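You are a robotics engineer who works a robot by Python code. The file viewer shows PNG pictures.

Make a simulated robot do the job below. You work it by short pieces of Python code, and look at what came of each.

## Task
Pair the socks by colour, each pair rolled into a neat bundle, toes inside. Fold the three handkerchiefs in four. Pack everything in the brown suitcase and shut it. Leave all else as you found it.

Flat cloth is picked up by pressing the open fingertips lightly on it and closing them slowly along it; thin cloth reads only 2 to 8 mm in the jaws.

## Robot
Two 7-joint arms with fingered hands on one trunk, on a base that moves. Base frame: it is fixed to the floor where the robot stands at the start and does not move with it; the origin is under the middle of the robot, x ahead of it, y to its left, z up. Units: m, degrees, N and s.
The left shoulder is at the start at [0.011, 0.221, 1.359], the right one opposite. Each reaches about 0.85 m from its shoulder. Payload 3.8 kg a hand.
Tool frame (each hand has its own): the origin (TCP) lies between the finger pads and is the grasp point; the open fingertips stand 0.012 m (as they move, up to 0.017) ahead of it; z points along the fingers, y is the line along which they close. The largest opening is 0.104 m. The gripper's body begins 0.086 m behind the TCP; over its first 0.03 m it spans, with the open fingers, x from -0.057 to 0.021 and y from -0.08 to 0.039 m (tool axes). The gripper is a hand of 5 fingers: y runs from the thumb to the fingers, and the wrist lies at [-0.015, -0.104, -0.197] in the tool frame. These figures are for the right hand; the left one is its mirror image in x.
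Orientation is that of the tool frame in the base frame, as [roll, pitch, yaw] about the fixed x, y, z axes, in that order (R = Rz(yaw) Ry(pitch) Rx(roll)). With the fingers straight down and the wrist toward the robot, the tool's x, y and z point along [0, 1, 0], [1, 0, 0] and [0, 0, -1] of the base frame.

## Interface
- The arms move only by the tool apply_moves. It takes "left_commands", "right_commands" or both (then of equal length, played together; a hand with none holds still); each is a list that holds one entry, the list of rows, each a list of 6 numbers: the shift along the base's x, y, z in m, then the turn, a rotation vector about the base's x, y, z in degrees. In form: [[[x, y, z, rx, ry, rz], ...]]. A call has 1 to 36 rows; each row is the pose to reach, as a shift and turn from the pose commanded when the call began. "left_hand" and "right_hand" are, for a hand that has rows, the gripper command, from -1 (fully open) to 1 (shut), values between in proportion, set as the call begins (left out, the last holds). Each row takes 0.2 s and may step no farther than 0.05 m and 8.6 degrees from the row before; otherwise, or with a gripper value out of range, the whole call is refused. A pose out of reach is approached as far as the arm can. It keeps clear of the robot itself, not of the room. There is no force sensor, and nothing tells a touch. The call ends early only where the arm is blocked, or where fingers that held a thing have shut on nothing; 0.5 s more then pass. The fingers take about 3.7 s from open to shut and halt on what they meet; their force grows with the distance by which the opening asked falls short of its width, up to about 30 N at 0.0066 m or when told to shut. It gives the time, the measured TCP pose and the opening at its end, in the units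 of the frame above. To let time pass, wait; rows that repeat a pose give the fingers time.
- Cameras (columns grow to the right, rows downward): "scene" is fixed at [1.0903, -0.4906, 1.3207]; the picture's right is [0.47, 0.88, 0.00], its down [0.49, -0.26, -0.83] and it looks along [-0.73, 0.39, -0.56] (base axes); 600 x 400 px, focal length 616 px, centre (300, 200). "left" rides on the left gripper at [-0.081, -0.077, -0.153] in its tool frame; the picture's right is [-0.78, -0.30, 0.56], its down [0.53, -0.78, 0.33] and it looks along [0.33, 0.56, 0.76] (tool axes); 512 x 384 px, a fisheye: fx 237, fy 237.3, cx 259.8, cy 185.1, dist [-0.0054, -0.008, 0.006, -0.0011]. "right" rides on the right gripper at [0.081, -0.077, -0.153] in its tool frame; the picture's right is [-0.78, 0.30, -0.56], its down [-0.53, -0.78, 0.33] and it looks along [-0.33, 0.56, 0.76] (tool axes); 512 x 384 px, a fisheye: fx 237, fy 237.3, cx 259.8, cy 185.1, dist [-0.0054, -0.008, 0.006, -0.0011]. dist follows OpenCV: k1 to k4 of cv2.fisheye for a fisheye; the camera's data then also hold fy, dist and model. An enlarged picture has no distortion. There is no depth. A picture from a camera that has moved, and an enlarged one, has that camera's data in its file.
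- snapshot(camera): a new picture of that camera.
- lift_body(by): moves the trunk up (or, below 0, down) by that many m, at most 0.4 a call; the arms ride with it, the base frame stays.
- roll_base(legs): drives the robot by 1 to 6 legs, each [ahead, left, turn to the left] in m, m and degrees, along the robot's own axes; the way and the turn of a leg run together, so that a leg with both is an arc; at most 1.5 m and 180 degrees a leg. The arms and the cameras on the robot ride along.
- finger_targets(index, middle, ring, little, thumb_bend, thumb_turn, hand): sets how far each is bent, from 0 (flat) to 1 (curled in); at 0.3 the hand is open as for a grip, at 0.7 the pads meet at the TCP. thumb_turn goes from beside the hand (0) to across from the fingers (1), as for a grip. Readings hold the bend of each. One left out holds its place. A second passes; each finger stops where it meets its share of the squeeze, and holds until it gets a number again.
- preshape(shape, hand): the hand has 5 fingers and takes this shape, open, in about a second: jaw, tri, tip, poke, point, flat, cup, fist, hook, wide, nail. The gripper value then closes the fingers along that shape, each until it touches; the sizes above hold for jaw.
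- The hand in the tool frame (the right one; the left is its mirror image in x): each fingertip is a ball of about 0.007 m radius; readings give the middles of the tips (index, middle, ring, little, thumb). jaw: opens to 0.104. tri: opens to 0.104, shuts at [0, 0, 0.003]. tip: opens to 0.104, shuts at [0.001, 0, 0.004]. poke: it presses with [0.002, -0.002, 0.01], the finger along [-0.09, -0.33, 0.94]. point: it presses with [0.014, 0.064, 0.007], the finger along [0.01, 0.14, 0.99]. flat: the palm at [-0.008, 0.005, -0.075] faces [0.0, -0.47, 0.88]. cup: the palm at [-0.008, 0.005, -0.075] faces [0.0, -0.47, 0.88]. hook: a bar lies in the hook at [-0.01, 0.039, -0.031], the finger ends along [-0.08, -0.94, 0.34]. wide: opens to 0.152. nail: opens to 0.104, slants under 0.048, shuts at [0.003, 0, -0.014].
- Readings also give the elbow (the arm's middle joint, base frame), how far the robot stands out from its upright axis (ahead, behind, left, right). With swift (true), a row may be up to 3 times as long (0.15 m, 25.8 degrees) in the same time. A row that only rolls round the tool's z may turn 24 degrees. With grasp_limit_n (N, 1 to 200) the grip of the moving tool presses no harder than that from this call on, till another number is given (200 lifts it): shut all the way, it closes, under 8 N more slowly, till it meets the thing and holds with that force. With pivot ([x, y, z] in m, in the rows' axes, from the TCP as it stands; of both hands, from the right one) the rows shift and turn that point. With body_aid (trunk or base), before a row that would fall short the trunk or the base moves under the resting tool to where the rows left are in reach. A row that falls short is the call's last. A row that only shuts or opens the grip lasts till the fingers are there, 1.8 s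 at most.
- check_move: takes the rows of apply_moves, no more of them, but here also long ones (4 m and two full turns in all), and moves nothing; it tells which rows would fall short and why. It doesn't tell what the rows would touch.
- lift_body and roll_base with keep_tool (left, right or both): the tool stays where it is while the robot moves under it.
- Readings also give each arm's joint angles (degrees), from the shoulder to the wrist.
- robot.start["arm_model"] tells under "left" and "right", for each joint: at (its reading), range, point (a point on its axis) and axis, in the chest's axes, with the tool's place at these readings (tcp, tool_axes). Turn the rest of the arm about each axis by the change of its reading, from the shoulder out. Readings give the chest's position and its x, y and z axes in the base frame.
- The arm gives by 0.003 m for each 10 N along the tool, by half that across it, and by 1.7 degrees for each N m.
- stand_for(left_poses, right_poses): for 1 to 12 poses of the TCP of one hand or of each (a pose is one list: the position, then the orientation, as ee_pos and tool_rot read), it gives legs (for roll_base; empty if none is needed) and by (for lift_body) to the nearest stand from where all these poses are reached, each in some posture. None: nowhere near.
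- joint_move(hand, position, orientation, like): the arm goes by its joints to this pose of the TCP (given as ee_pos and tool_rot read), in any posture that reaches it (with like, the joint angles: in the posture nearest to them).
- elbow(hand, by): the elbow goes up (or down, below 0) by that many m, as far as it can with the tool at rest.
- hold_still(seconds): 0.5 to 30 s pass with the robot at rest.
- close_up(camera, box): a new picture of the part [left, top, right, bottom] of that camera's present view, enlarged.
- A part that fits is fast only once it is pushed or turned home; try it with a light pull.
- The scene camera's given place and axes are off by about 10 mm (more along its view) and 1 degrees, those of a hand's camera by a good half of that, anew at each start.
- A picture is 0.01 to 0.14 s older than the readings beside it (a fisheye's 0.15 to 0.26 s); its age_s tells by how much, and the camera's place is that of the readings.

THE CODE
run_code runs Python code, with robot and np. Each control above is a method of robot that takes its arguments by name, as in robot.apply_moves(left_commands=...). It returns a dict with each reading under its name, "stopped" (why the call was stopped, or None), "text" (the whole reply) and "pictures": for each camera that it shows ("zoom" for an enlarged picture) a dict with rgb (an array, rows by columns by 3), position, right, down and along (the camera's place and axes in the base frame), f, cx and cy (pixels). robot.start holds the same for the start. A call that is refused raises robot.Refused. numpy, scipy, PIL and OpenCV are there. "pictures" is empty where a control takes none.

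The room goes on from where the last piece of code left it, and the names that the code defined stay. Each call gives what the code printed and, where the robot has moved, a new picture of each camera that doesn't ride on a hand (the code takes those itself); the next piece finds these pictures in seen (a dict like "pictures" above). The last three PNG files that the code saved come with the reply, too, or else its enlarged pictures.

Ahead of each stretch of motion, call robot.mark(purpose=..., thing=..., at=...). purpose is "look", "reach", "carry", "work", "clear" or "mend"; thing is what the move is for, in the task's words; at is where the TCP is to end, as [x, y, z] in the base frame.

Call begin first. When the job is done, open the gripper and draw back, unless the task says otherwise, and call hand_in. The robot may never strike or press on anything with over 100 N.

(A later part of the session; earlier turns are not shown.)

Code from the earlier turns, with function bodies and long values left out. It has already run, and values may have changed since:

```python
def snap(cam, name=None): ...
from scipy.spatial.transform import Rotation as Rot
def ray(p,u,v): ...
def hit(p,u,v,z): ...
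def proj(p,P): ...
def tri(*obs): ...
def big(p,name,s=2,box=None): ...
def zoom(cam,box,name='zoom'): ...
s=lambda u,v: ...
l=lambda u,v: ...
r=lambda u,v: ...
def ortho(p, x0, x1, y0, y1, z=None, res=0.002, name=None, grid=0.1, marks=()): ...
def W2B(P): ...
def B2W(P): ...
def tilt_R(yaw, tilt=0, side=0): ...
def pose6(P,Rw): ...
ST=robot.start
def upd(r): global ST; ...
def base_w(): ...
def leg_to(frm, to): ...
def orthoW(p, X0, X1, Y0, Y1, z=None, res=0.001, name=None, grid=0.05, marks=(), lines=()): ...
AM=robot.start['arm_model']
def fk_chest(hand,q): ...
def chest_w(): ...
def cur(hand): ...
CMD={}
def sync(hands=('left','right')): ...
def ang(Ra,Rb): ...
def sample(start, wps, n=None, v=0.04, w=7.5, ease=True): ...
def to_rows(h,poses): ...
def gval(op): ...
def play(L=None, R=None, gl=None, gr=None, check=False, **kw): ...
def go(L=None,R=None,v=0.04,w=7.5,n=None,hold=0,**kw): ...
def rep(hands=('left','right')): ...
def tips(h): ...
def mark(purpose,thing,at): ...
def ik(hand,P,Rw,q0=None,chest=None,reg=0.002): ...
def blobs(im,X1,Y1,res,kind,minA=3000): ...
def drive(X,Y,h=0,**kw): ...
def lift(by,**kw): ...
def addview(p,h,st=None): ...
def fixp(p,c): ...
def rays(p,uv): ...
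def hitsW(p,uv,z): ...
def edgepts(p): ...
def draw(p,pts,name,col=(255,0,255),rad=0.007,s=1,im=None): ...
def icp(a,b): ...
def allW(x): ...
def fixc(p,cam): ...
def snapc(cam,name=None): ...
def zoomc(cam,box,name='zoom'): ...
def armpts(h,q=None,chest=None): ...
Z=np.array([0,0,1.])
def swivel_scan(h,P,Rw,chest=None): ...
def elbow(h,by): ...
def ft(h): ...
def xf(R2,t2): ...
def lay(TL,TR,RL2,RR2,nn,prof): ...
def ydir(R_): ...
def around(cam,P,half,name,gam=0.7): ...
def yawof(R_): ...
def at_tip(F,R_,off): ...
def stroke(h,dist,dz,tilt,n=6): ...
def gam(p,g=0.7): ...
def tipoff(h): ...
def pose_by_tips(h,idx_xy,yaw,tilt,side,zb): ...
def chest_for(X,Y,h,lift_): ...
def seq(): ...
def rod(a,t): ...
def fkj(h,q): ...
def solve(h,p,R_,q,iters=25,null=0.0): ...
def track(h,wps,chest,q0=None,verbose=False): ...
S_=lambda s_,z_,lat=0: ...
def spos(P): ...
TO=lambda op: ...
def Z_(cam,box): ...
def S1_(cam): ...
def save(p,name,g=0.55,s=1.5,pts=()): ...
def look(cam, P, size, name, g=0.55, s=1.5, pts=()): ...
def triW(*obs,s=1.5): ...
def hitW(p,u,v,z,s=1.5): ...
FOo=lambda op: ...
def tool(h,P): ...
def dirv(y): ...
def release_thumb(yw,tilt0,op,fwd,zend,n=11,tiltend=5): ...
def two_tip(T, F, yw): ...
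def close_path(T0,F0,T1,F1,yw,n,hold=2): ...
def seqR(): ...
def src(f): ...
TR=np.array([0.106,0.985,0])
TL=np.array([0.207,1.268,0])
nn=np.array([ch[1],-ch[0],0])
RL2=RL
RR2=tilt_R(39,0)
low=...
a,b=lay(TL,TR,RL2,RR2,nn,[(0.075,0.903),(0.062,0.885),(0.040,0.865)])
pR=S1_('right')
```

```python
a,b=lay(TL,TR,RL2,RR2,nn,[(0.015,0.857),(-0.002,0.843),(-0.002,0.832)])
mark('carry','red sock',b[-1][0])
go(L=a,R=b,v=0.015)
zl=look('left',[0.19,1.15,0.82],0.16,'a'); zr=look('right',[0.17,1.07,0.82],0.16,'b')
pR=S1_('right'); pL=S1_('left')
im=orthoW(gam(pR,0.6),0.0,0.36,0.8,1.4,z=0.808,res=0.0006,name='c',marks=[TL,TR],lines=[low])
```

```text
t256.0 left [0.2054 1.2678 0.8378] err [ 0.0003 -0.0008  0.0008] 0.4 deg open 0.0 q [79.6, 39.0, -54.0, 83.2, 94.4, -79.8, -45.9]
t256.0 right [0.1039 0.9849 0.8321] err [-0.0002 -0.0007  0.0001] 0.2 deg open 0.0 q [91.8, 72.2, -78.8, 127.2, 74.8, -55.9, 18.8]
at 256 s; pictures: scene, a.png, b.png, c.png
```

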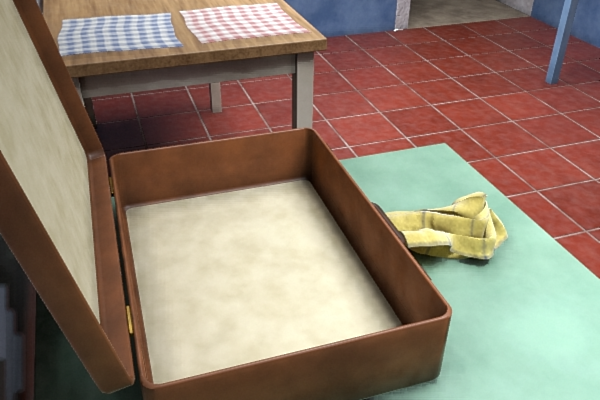

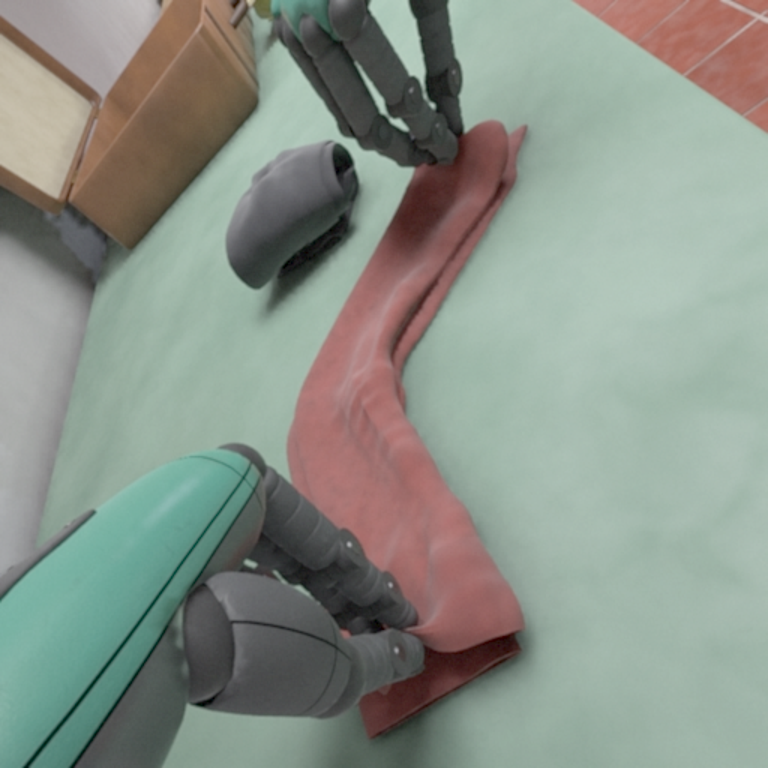

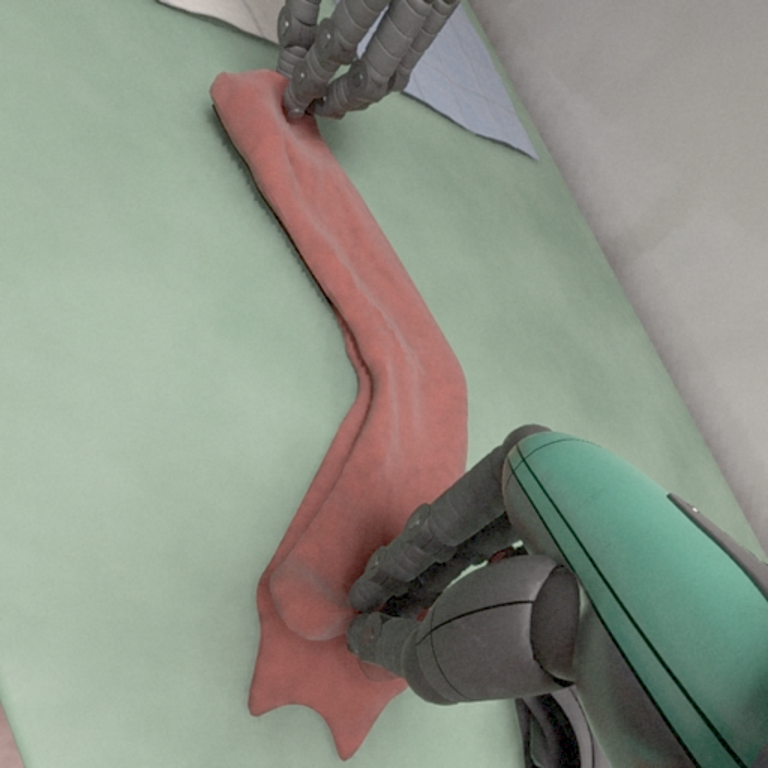

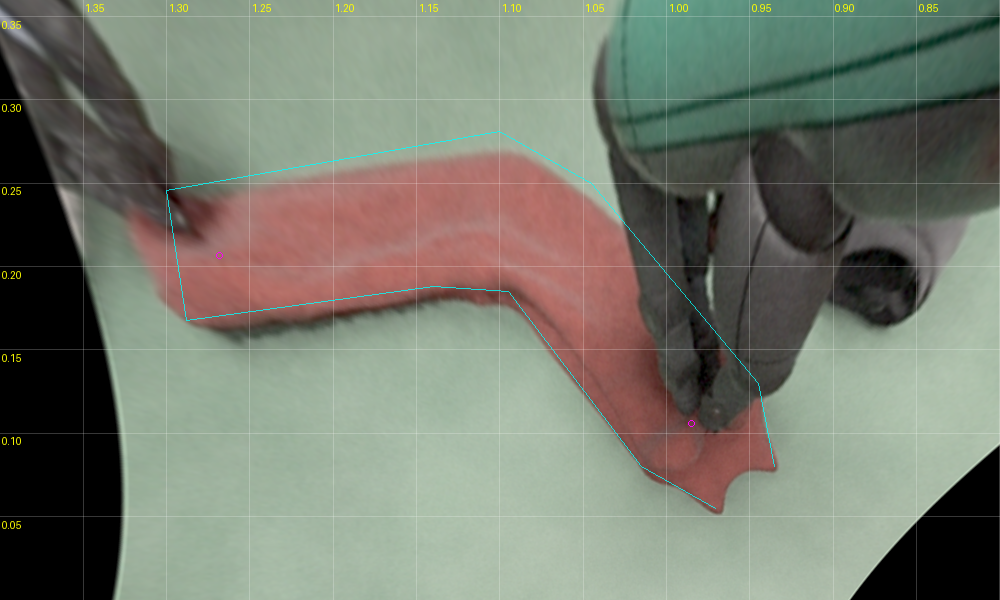

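```python
a,b=lay(TL+nn*0.004,TR,RL2,RR2,nn,[(-0.002,0.824)])
go(L=a,R=[(b[0][0]+Z*0.002,b[0][1])],v=0.015)
mark('clear','red sock',TR+Z*0.86)
PL,RL=CMD['left']; PR,RR=CMD['right']
play(L=[(PL,RL)]*2+[(PL+Z*z,RL) for z in (0.004,0.012,0.025,0.04)],R=[(PR,RR)]*2+[(PR+Z*z,RR) for z in (0.004,0.012,0.025,0.04)],gl=gval(0.035),gr=gval(0.035),grasp_limit_n=200)
zl=look('left',[0.19,1.15,0.82],0.18,'a'); zr=look('right',[0.14,1.03,0.82],0.12,'b')
pR=S1_('right'); pL=S1_('left')
im=orthoW(gam(pR,0.6),0.0,0.36,0.8,1.4,z=0.808,res=0.0006,name='c',marks=[TL,TR],lines=[low])
def rollposes():
    out=[]
    for (x,y,yw) in [(0.08,0.965,39),(0.13,1.005,39),(0.18,1.05,50),(0.22,1.11,85),(0.215,1.19,98),(0.21,1.27,98)]:
        out+= [(np.array([x,y,0.825]),tilt_R(yw,-37)),(np.array([x,y,0.86])+dirv(yw)*0.02,tilt_R(yw,22)),(np.array([x,y,0.84])+dirv(yw)*0.05,tilt_R(yw,55)),(np.array([x,y,0.87])+dirv(yw)*0.05,tilt_R(yw,5))]
    return out
for st in [(-0.379,1.151,0),(-0.33,1.15,0),(-0.30,1.15,15),(-0.33,1.2,0),(-0.30,1.2,0),(-0.30,1.25,0),(-0.29,1.30,0),(-0.33,1.2,15),(-0.33,1.25,10)]:
    print(st,track('right',rollposes(),chest_for(*st,-0.29)))
print(ST['stands out'])
```

```text
t256.7 left [0.2084 1.267  0.8294] err [-0.0005 -0.0003  0.0004] 0.4 deg open 0.0 q [79.2, 38.4, -54.4, 82.3, 93.6, -79.3, -46.6]
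t256.7 right [0.1044 0.9849 0.8259] err [ 0.0003 -0.0008 -0.0001] 0.2 deg open 0.0 q [91.0, 72.1, -79.2, 127.0, 73.9, -55.1, 18.9]
t259.2 left [0.2081 1.2668 0.8696] err [-0.0008 -0.0006  0.0006] 0.3 deg open 0.0354 q [82.8, 37.8, -53.0, 82.3, 94.6, -83.0, -44.2]
t259.2 right [0.1045 0.9847 0.8658] err [ 0.0004 -0.0009 -0.0002] 0.2 deg open 0.0357 q [97.0, 72.0, -78.3, 127.0, 79.6, -59.3, 18.2]
(-0.379, 1.151, 0) (np.float64(0.7698), np.float64(0.0), np.float64(0.9))
(-0.33, 1.15, 0) (np.float64(0.6061), np.float64(0.0), np.float64(0.9))
(-0.3, 1.15, 15) (np.float64(0.2134), np.float64(0.0), np.float64(0.98))
(-0.33, 1.2, 0) (np.float64(0.4987), np.float64(0.0), np.float64(1.06))
(-0.3, 1.2, 0) (np.float64(0.4712), np.float64(0.0), np.float64(1.05))
(-0.3, 1.25, 0) (np.float64(0.0688), np.float64(0.0), np.float64(0.9))
(-0.29, 1.3, 0) (np.float64(0.0004), np.float64(0.0), np.float64(0.91))
(-0.33, 1.2, 15) (np.float64(0.3072), np.float64(0.0), np.float64(1.02))
(-0.33, 1.25, 10) (np.float64(0.2218), np.float64(2.3), np.float64(0.92))
[0.66, 0.35, 0.46, 0.56]
at 259 s; pictures: scene, a.png, b.png, c.png
```

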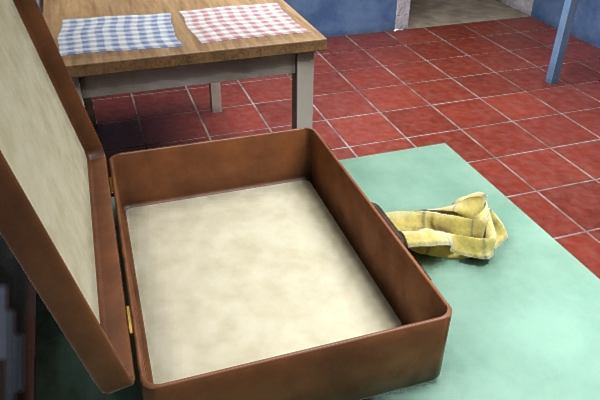

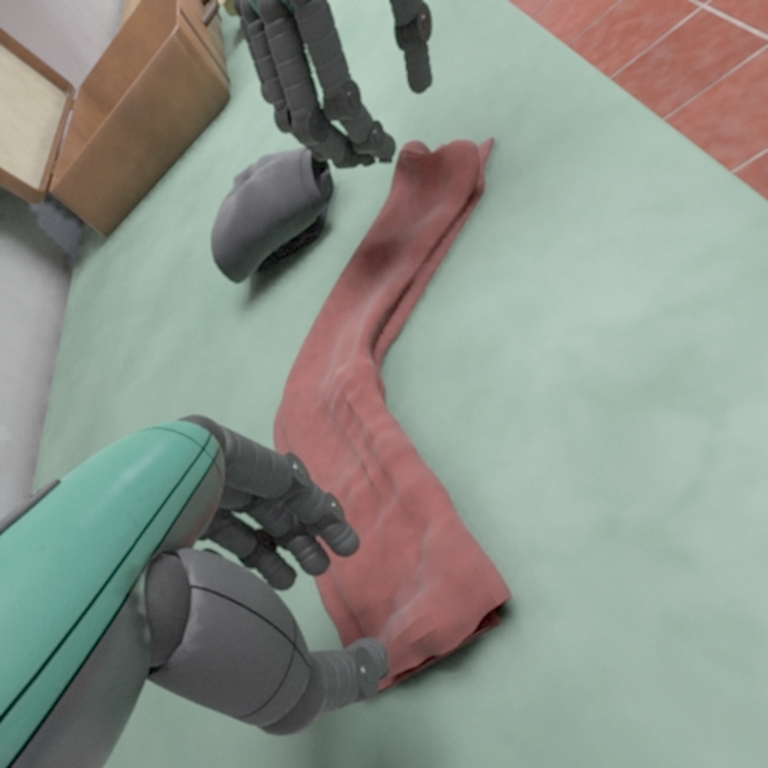

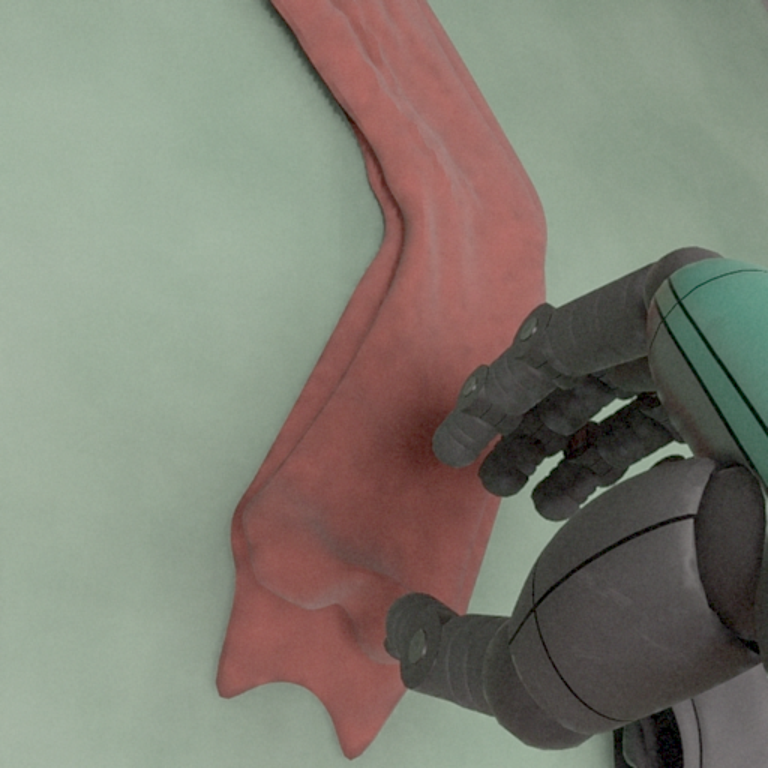

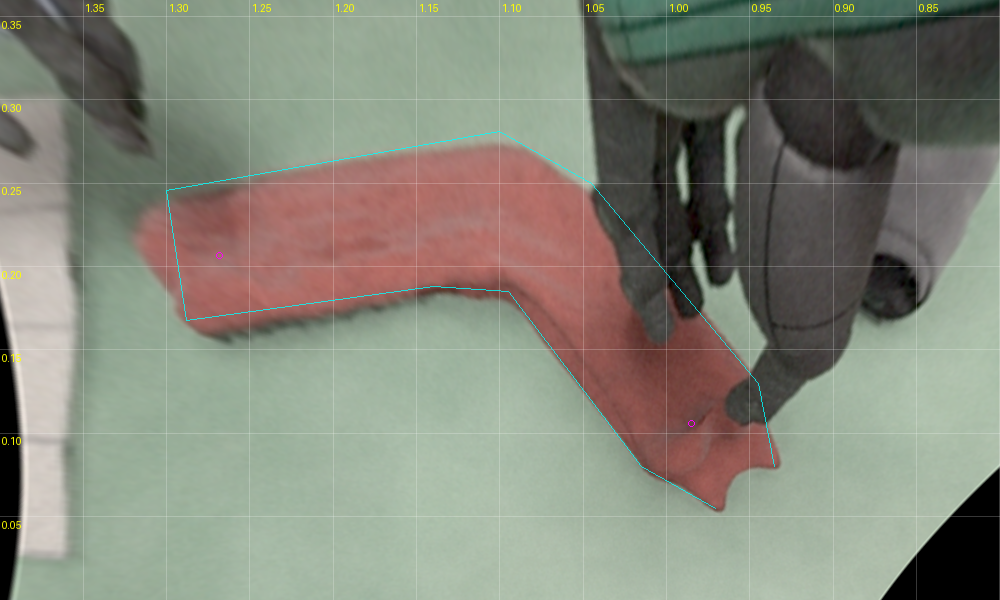

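```python
for st in [(-0.29,1.30,0),(-0.31,1.31,0),(-0.29,1.28,5),(-0.30,1.30,5),(-0.29,1.26,10)]:
    print(st,track('right',rollposes(),chest_for(*st,-0.29)))
track('right',rollposes(),chest_for(-0.29,1.30,0,-0.29),verbose=True)
print(np.array(AM['right']['range']))
for P,yw,tl in [((-0.06,1.36,0.93),-45,-15),((-0.03,1.36,0.93),-35,-25),((0.0,1.37,0.93),-30,-30),((0.03,1.38,0.93),-40,-20)]:
    print(P,yw,tl); track('left',[CMD['left'],(np.array(P),tilt_R(yw,tl))],chest_w(),verbose=True)
print(B2W(ST['left_elbow']),B2W(ST['right_elbow']))
```

```text
(-0.29, 1.3, 0) (np.float64(0.0004), np.float64(0.0), np.float64(0.91))
(-0.31, 1.31, 0) (np.float64(0.0457), np.float64(0.0), np.float64(0.91))
(-0.29, 1.28, 5) (np.float64(0.0), np.float64(2.7), np.float64(0.92))
(-0.3, 1.3, 5) (np.float64(0.0), np.float64(4.2), np.float64(0.92))
(-0.29, 1.26, 10) (np.float64(1.0061), np.float64(0.0), np.float64(0.81))
[0.08  0.965 0.825] [ 124.  137. -126.  129.  139.  -41.  -83.] 0.0 [-0.39  0.86  0.98]
[0.096 0.978 0.86 ] [ 87.  93. -68. 129.  94. -77.  -4.] 0.0 [-0.2   0.79  1.07]
[0.119 0.996 0.84 ] [ 101.   61.  -89.  107.   90. -106.    7.] 0.0 [-0.04  0.84  1.05]
[0.119 0.996 0.87 ] [102. 101. -84. 132.  97. -60.  -9.] 0.0 [-0.24  0.79  1.06]
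[0.13  1.005 0.825] [ 126.  124. -132.  130.  139.  -27.  -79.] 0.0 [-0.34  0.82  0.99]
[0.146 1.018 0.86 ] [ 89.  79. -70. 121.  90. -81.   2.] 0.0 [-0.13  0.8   1.05]
[0.169 1.036 0.84 ] [ 107.   49.  -97.   94.   93. -103.    6.] 0.0 [0.   0.88 1.07]
[0.169 1.036 0.87 ] [104.  87. -87. 125.  92. -60.  -1.] 0.0 [-0.16  0.79  1.06]
[0.18  1.05  0.825] [ 126.  101. -134.  120.  164.  -25.  -98.] 0.0004 [-0.23  0.79  1.03]
[0.193 1.065 0.86 ] [104.  65. -86. 111.  92. -79.  -5.] 0.0 [-0.06  0.83  1.06]
[0.212 1.088 0.84 ] [ 112.   34. -104.   83.   96.  -99.   -3.] 0.0 [0.05 0.94 1.08]
[0.212 1.088 0.87 ] [105.  72. -88. 115.  96. -61.  -8.] 0.0 [-0.09  0.81  1.06]
[0.22  1.11  0.825] [ 57.  65. -52.  90. 147. -65. -89.] 0.0 [-0.1   0.82  0.96]
[0.222 1.13  0.86 ] [ 91.  48. -69. 100.  91. -90. -35.] 0.0 [0.   0.88 1.02]
[0.224 1.16  0.84 ] [ 111.   24. -102.   86.   90.  -98.  -23.] 0.0 [0.07 0.99 1.09]
[0.224 1.16  0.87 ] [101.  55. -83. 101. 110. -70. -42.] 0.0 [-0.02  0.86  1.05]
[0.215 1.19  0.825] [ 60.  49. -50.  86. 135. -73. -84.] 0.0 [-0.05  0.87  0.93]
[0.212 1.21  0.86 ] [ 94.  37. -74.  97.  93. -89. -38.] 0.0 [0.04 0.93 1.02]
[0.208 1.24  0.84 ] [ 113.   12. -103.   86.   91.  -95.  -26.] 0.0 [0.08 1.04 1.1 ]
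[0.208 1.24  0.87 ] [100.  42. -82.  98. 110. -72. -45.] 0.0 [0.03 0.9  1.05]
[0.21  1.27  0.825] [ 60.  42. -52.  89. 129. -65. -77.] 0.0 [-0.03  0.9   0.91]
[0.207 1.29  0.86 ] [ 98.  24. -78.  92.  92. -86. -32.] 0.0 [0.07 0.98 1.03]
[0.203 1.32  0.84 ] [ 112.   -3. -103.   72.   94.  -96.  -25.] 0.0 [0.08 1.12 1.09]
[0.203 1.32  0.87 ] [100.  30. -82.  94. 105. -70. -37.] 0.0 [0.06 0.96 1.04]
[[ -66.  170.]
 [ -23.  147.]
 [-147.  147.]
 [   2.  144.]
 [-164.  164.]
 [-115.  115.]
 [-172.  172.]]
(-0.06, 1.36, 0.93) -45 -15
[0.209 1.267 0.869] [ 87.  40. -60.  82. 100. -79. -45.] 0.0 [-0.06  1.54  0.99]
[-0.06  1.36  0.93] [100. 134. -71. 144. 128. -44. -30.] 0.169 [-0.48  1.6   1.08]
(-0.03, 1.36, 0.93) -35 -25
[0.209 1.267 0.869] [ 87.  40. -60.  82. 100. -79. -45.] 0.0 [-0.06  1.54  0.99]
[-0.03  1.36  0.93] [103. 143. -82. 144. 122. -31. -29.] 0.236 [-0.51  1.57  1.06]
(0.0, 1.37, 0.93) -30 -30
[0.209 1.267 0.869] [ 87.  40. -60.  82. 100. -79. -45.] 0.0 [-0.06  1.54  0.99]
[0.   1.37 0.93] [ 98. 137. -84. 144. 110. -19. -19.] 0.2141 [-0.49  1.59  1.07]
(0.03, 1.38, 0.93) -40 -20
[0.209 1.267 0.869] [ 87.  40. -60.  82. 100. -79. -45.] 0.0 [-0.06  1.54  0.99]
[0.03 1.38 0.93] [ 76. 116. -58. 144. 118. -27. -20.] 0.0049 [-0.38  1.64  1.11]
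[-0.0634  1.5287  0.9709] [-0.1799  0.657   1.0372]
at 259 s; pictures: none, as the robot has not moved
```

```python
def camW(h,P,R_):
    s=-1 if h=='left' else 1
    pos=np.array(P)+R_@np.array([0.081*s,-0.077,-0.153])
    r_=R_@np.array([-0.78,0.30*s,-0.56*s]); d_=R_@np.array([-0.53*s,-0.78,0.33]); a_=R_@np.array([-0.33*s,0.56,0.76])
    return pos,r_,d_,a_
def uvW(h,P,R_,Q):
    pos,r_,d_,a_=camW(h,P,R_); v=np.atleast_2d(Q)-pos; x,y,z=v@r_,v@d_,v@a_; rr=np.hypot(x,y); th=np.arctan2(rr,z)
    return (np.c_[259.8+237*th*x/rr,185.1+237*th*y/rr]*1.5).round(0)
Q=np.array([[0.07,0.955,0.82],[0.23,1.09,0.83],[0.21,1.29,0.82]])
STAND=(-0.30,1.29,4)
print(track('right',rollposes(),chest_for(*STAND,-0.29)))
chs=chest_for(*STAND,-0.29)
ride=(CMD['left'][0]+np.array([0.079,0.139,0]),CMD['left'][1])
for P in [(0.34,1.47,0.92),(0.34,1.52,0.92),(0.30,1.55,0.92),(0.38,1.45,0.95),(0.25,1.55,0.92)]:
  for yw,tl in [(-90,-10),(-80,-20),(-100,-10),(-70,-25)]:
    R_=tilt_R(yw,tl); e=track('left',[ride,(np.array(P),R_)],chs)
    q,_,_=ik('left',P,R_,chest=chs); ap=armpts('left',q,chs)
    print(P,yw,tl,[float(x) for x in e],'elb',ap[1].round(2),'wr',ap[2].round(2),uvW('left',P,R_,Q).tolist())
```

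```text
(np.float64(0.0), np.float64(5.7), np.float64(0.92))
(0.34, 1.47, 0.92) -90 -10 [0.0, 22.7, 1.0] elb [0.03 1.63 1.02] wr [0.35 1.61 1.1 ] [[485.0, 35.0], [434.0, 102.0], [514.0, 161.0]]
(0.34, 1.47, 0.92) -80 -20 [0.0, 33.1, 1.0] elb [0.01 1.66 0.99] wr [0.33 1.64 1.07] [[562.0, 57.0], [502.0, 118.0], [568.0, 186.0]]
(0.34, 1.47, 0.92) -100 -10 [0.0, 12.5, 1.0] elb [0.05 1.57 1.06] wr [0.38 1.6  1.1 ] [[437.0, 58.0], [396.0, 126.0], [480.0, 170.0]]
(0.34, 1.47, 0.92) -70 -25 [0.0, 36.5, 0.97] elb [-0.02  1.69  0.96] wr [0.29 1.64 1.05] [[625.0, 61.0], [557.0, 120.0], [612.0, 198.0]]
(0.34, 1.52, 0.92) -90 -10 [0.0, 18.4, 1.0] elb [0.03 1.63 1.04] wr [0.35 1.66 1.1 ] [[473.0, 32.0], [424.0, 93.0], [493.0, 141.0]]
(0.34, 1.52, 0.92) -80 -20 [0.0, 28.1, 1.0] elb [0.01 1.67 1.  ] wr [0.33 1.69 1.07] [[552.0, 52.0], [495.0, 108.0], [552.0, 162.0]]
(0.34, 1.52, 0.92) -100 -10 [0.0296, 9.7, 1.0] elb [0.05 1.58 1.08] wr [0.37 1.65 1.1 ] [[426.0, 56.0], [385.0, 118.0], [458.0, 154.0]]
(0.34, 1.52, 0.92) -70 -25 [0.0, 36.5, 0.98] elb [-0.02  1.7   0.97] wr [0.29 1.69 1.05] [[616.0, 55.0], [551.0, 108.0], [600.0, 172.0]]
(0.3, 1.55, 0.92) -90 -10 [0.0, 19.7, 1.0] elb [-0.    1.69  1.01] wr [0.31 1.69 1.1 ] [[452.0, 40.0], [400.0, 102.0], [456.0, 149.0]]
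(0.3, 1.55, 0.92) -80 -20 [0.0, 28.7, 0.99] elb [-0.03  1.71  0.98] wr [0.29 1.72 1.07] [[530.0, 59.0], [470.0, 115.0], [514.0, 167.0]]
(0.3, 1.55, 0.92) -100 -10 [0.0, 11.7, 1.0] elb [0.02 1.66 1.02] wr [0.34 1.68 1.1 ] [[405.0, 67.0], [362.0, 130.0], [422.0, 167.0]]
(0.3, 1.55, 0.92) -70 -25 [0.0, 36.5, 0.97] elb [-0.06  1.73  0.96] wr [0.25 1.72 1.05] [[593.0, 60.0], [527.0, 113.0], [562.0, 172.0]]
(0.38, 1.45, 0.95) -90 -10 [0.024, 17.2, 1.0] elb [0.05 1.55 1.09] wr [0.38 1.59 1.13] [[514.0, 40.0], [472.0, 106.0], [564.0, 170.0]]
(0.38, 1.45, 0.95) -80 -20 [0.0, 28.7, 1.0] elb [0.04 1.61 1.04] wr [0.37 1.62 1.1 ] [[591.0, 64.0], [539.0, 126.0], [618.0, 201.0]]
(0.38, 1.45, 0.95) -100 -10 [0.2198, 0.0, 1.0] elb [0.05 1.55 1.09] wr [0.38 1.58 1.13] [[465.0, 60.0], [432.0, 126.0], [528.0, 172.0]]
(0.38, 1.45, 0.95) -70 -25 [0.0, 36.5, 1.0] elb [0.02 1.65 0.99] wr [0.33 1.62 1.08] [[656.0, 71.0], [594.0, 132.0], [664.0, 221.0]]
(0.25, 1.55, 0.92) -90 -10 [0.0, 23.4, 1.0] elb [-0.04  1.73  0.99] wr [0.26 1.69 1.1 ] [[432.0, 54.0], [377.0, 120.0], [422.0, 173.0]]
(0.25, 1.55, 0.92) -80 -20 [0.0, 33.0, 0.98] elb [-0.08  1.75  0.97] wr [0.24 1.72 1.07] [[509.0, 70.0], [445.0, 130.0], [478.0, 187.0]]
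(0.25, 1.55, 0.92) -100 -10 [0.0, 16.2, 1.0] elb [-0.02  1.71  0.99] wr [0.29 1.68 1.1 ] [[387.0, 82.0], [341.0, 150.0], [392.0, 193.0]]
(0.25, 1.55, 0.92) -70 -25 [0.0, 36.5, 0.97] elb [-0.11  1.76  0.96] wr [0.2  1.72 1.05] [[571.0, 70.0], [500.0, 126.0], [523.0, 189.0]]
at 259 s; pictures: none, as the robot has not moved
```

```python
def rel_before(P,R_,stand):
    # pose to take now so that it rides to (P,R_) when the base goes to stand
    b=base_w(); Rz=Rot.from_euler('z',b[2]-stand[2],degrees=True).as_matrix()
    return np.array([b[0],b[1],0])+Rz@(np.array(P)-np.array([stand[0],stand[1],0])),Rz@R_
pk=rel_before((0.33,1.45,0.92),tilt_R(-85,-18),STAND); print(pk[0])
mark('clear','red sock',pk[0])
go(L=[pk],R=[(np.array([0.095,0.975,0.875]),tilt_R(39,-8))],gr=gval(0.06))
mark('reach','red socks',[0.095,0.975,0.875])
drive(*STAND,keep_tool='right'); print(ST['stands out'],B2W(ST['left_elbow']))
zl=look('left',[0.16,1.08,0.82],0.2,'a'); zr=look('right',[0.10,0.98,0.82],0.09,'b')
pR=S1_('right'); pL=S1_('left')
im=orthoW(gam(pR,0.6),0.0,0.30,0.85,1.25,z=0.806,res=0.0005,name='c',grid=0.025)
```

```text
[0.2603 1.2689 0.92  ]
t260.5 left [0.2597 1.2684 0.9213] err [-0.0006 -0.0005  0.0013] 0.3 deg open 0.0354 q [86.9, 28.7, -44.4, 57.1, 106.7, -88.4, -64.8]
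t260.5 right [0.0949 0.9739 0.875 ] err [-0.0001 -0.0011  0.    ] 0.1 deg open 0.0589 q [94.6, 81.5, -77.4, 133.2, 78.5, -48.8, 16.7]
base [-0.3018  1.2902  3.7   ]
t264.4 left [0.3305 1.4501 0.9212] err [0. 0. 0.] 0.0 deg open 0.0354 q [86.8, 28.6, -44.5, 57.0, 106.6, -88.3, -64.8]
t264.4 right [0.0948 0.9751 0.875 ] err [0. 0. 0.] 0.0 deg open 0.0589 q [98.2, 122.8, -83.5, 137.8, 112.6, -46.1, -28.5]
[0.7, 0.37, 0.42, 0.54] [0.0195 1.6528 0.985 ]
at 264 s; pictures: scene, a.png, b.png, c.png
```

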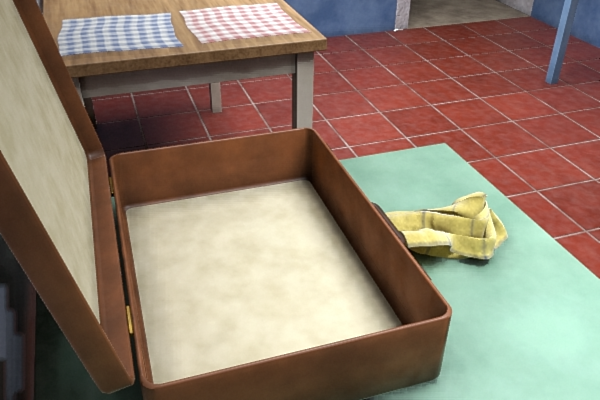

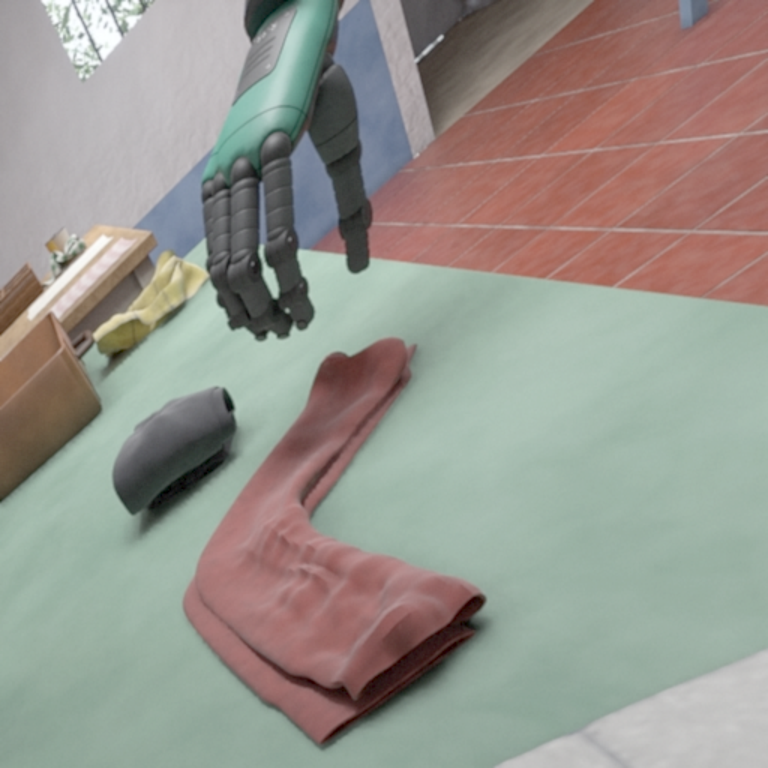

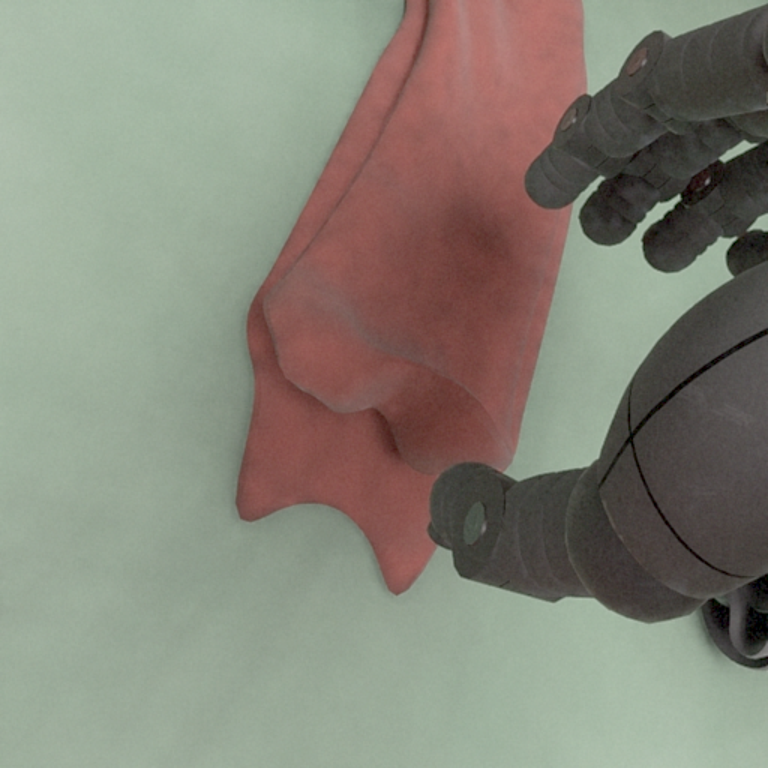

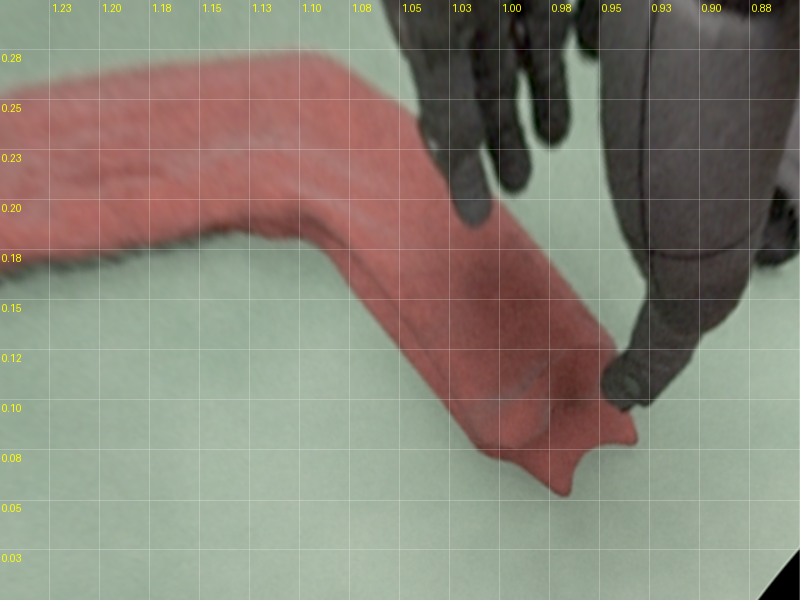

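```python
toeR=np.array([0.076,0.957,0]); YR=40; dR=dirv(YR); nR=dirv(YR+90)
def SR(s,z,lat=0.0): return toeR+dR*s+nR*lat+Z*z
def sR(P): d=np.array(P)-toeR; return np.round([d@dR,d@nR,P[2]],4)
T0,F0=SR(0.005,0.8072,0.003),SR(0.068,0.8160,0.003)
ps,op,th=two_tip(T0,F0,YR); print(op,th)
mark('reach','red socks',ps[0])
go(R=[(ps[0]+Z*0.018,ps[1]),ps],v=0.018,gr=gval(op),hold=1)
ft('right'); print([sR(t) for t in tips('right')])
zl=look('left',SR(0.04,0.82),0.07,'a'); zr=look('right',SR(0.04,0.82),0.07,'b')
```

```text
0.048611634156025305 -7.951770134743056
t265.8 right [0.102  0.983  0.8152] err [0.0004 0.0006 0.0001] 0.1 deg open 0.0484 q [93.1, 118.5, -91.8, 136.2, 106.9, -35.8, -31.2]
right tips [[0.0057, 0.0311, 0.0046], [-0.0111, 0.0307, 0.0043], [-0.0279, 0.0319, -0.0001], [-0.0423, 0.0342, -0.012], [0.0004, -0.0319, 0.0027]] [0.51, 0.52, 0.51, 0.51, 0.5, 1.0] z [0.815  0.8152 0.8198 0.8319 0.8081]
[array([0.0681, 0.0089, 0.815 ]), array([ 0.0677, -0.0079,  0.8152]), array([ 0.0683, -0.0246,  0.8198]), array([ 0.0689, -0.039 ,  0.8319]), array([0.0055, 0.0035, 0.8081])]
at 266 s; pictures: scene, a.png, b.png
```

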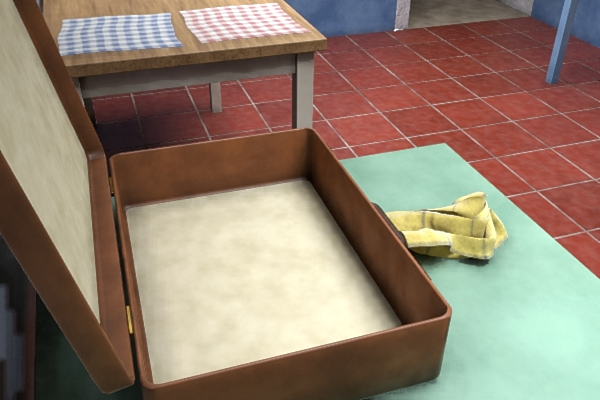

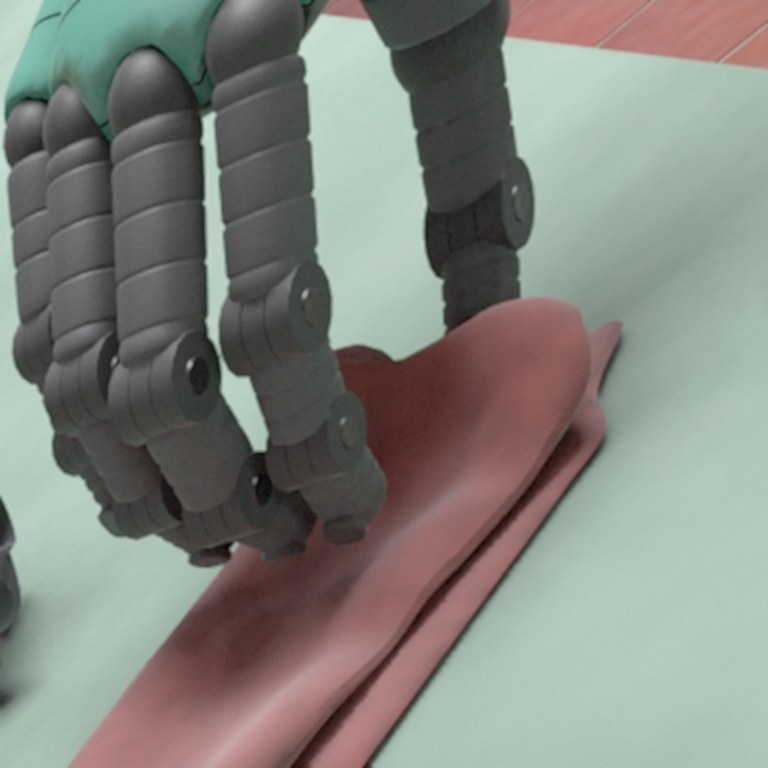

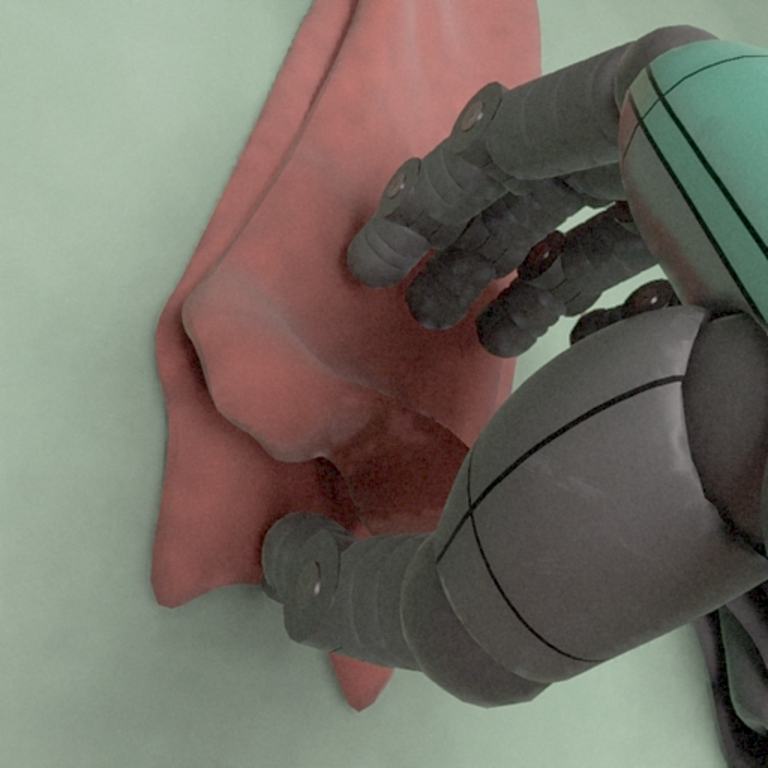

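```python
T0,F0=SR(0.005,0.8060,0.003),SR(0.068,0.8150,0.003)
T1,F1=SR(0.045,0.8075,0.003),SR(0.064,0.8150,0.003)
Rs=close_path(T0,F0,T1,F1,YR,9)
mark('work','red socks',Rs[-1][0])
play(R=Rs,gr=1,grasp_limit_n=12)
ft('right'); print([sR(t) for t in tips('right')])
zl=look('left',SR(0.05,0.82),0.07,'a'); zr=look('right',SR(0.05,0.82),0.07,'b')
```

```text
t268.3 right [0.1147 0.9933 0.8159] err [-0.0001 -0.0002  0.0014] 0.2 deg open 0.0 q [102.8, 122.0, -106.5, 135.0, 122.7, -26.5, -53.8]
right tips [[0.0084, 0.0028, 0.0037], [-0.0105, 0.003, 0.006], [-0.0281, 0.0002, 0.0], [-0.0434, 0.0018, -0.0123], [0.0014, -0.0127, 0.0039]] [0.7, 0.71, 0.72, 0.72, 0.7, 1.0] z [0.8135 0.8115 0.8161 0.8282 0.8076]
[array([0.057 , 0.0113, 0.8135]), array([ 0.058 , -0.0076,  0.8115]), array([ 0.0531, -0.0252,  0.8161]), array([ 0.0501, -0.0404,  0.8282]), array([0.0426, 0.0043, 0.8076])]
at 268 s; pictures: scene, a.png, b.png
```

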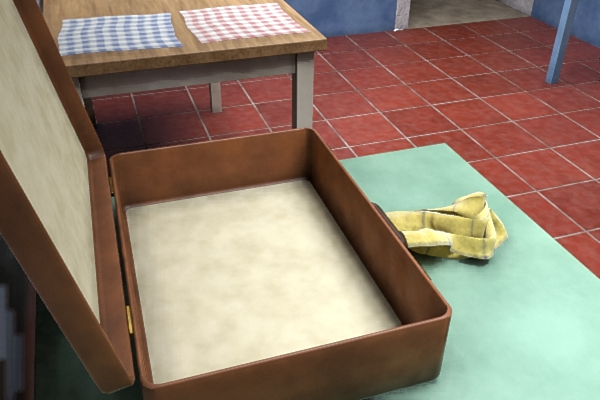

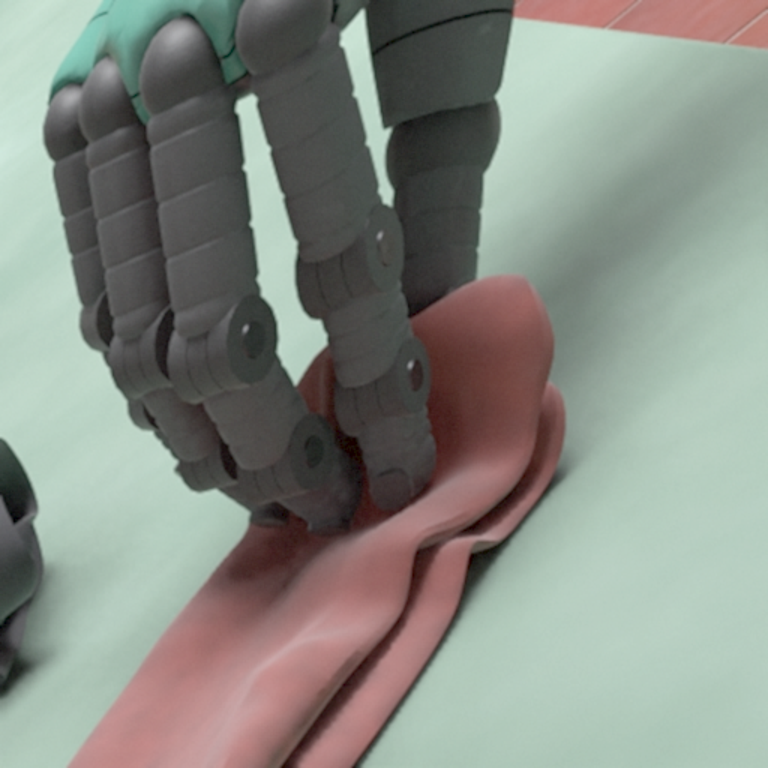

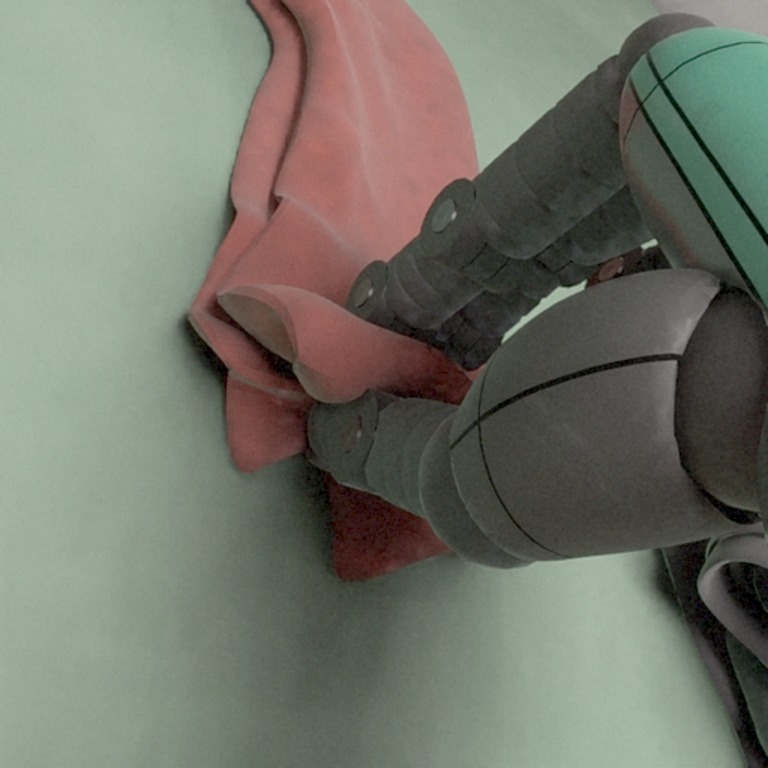

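```python
PO=[0,-0.004,0.004]
mark('work','red socks',SR(0.08,0.85))
go(R=[at_tip(SR(0.058,0.828,0.003),tilt_R(YR,-12),PO),at_tip(SR(0.075,0.843,0.003),tilt_R(YR,12),PO)],v=0.02)
zl=look('left',SR(0.07,0.83),0.07,'a'); zr=look('right',SR(0.07,0.83),0.07,'b')
```

```text
t269.9 right [0.1351 1.0109 0.8461] err [-0.      0.0003  0.    ] 0.1 deg open 0.0 q [88.5, 95.0, -71.6, 129.1, 93.2, -65.5, -2.0]
at 270 s; pictures: scene, a.png, b.png
```

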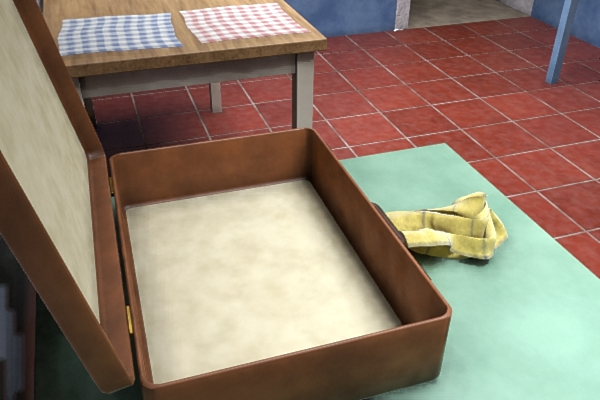

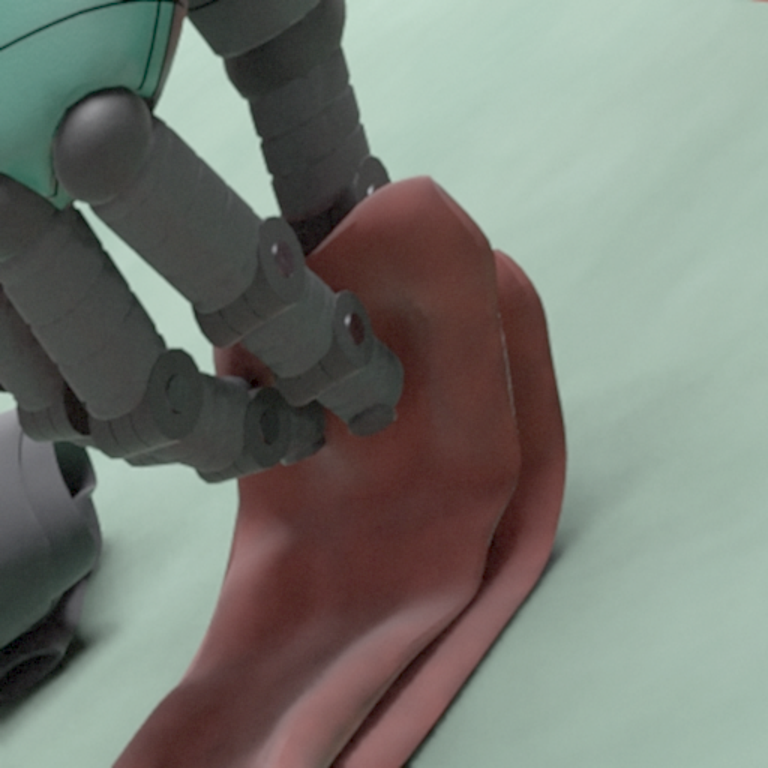

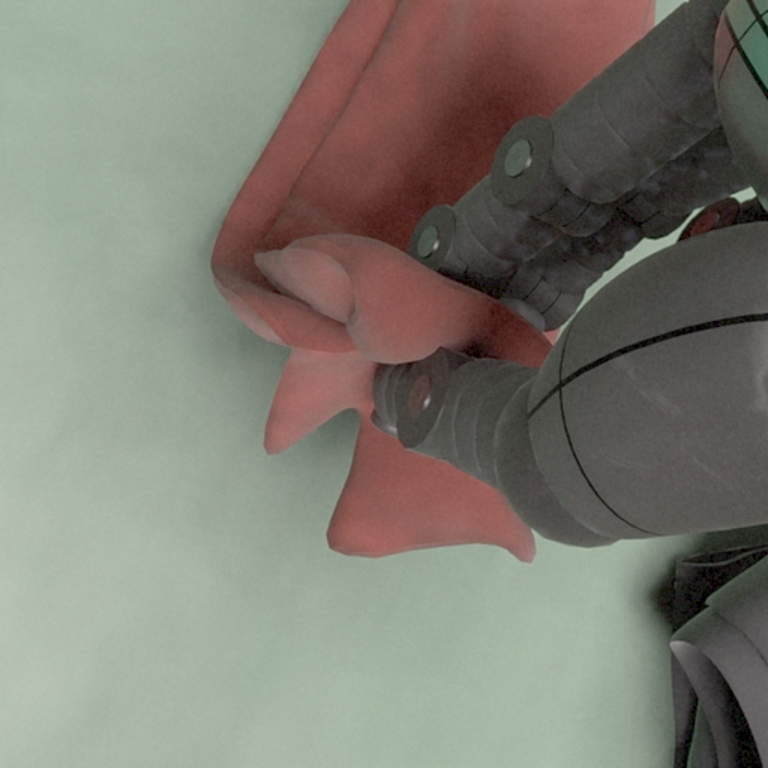

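```python
mark('work','red socks',SR(0.105,0.835))
go(R=[at_tip(SR(0.092,0.844,0.003),tilt_R(YR,38),PO),at_tip(SR(0.103,0.832,0.003),tilt_R(YR,58),PO)],v=0.02)
ft('right'); print([sR(t) for t in tips('right')])
zl=look('left',SR(0.09,0.83),0.07,'a'); zr=look('right',SR(0.09,0.83),0.07,'b')
```

```text
t272.0 right [0.1575 1.0299 0.8309] err [0.0003 0.0008 0.0002] 0.2 deg open 0.0 q [97.5, 53.1, -84.3, 96.8, 88.1, -111.1, 7.6]
right tips [[0.0084, 0.0028, 0.0037], [-0.0114, 0.0022, 0.0051], [-0.0281, 0.0002, 0.0], [-0.0434, 0.0018, -0.0123], [0.0014, -0.0127, 0.0039]] [0.7, 0.71, 0.72, 0.72, 0.7, 1.0] z [0.8266 0.8264 0.8308 0.8359 0.8396]
[array([0.1076, 0.0118, 0.8266]), array([ 0.1061, -0.008 ,  0.8264]), array([ 0.1094, -0.0247,  0.8308]), array([ 0.1207, -0.0399,  0.8359]), array([0.0992, 0.0048, 0.8396])]
at 272 s; pictures: scene, a.png, b.png
```

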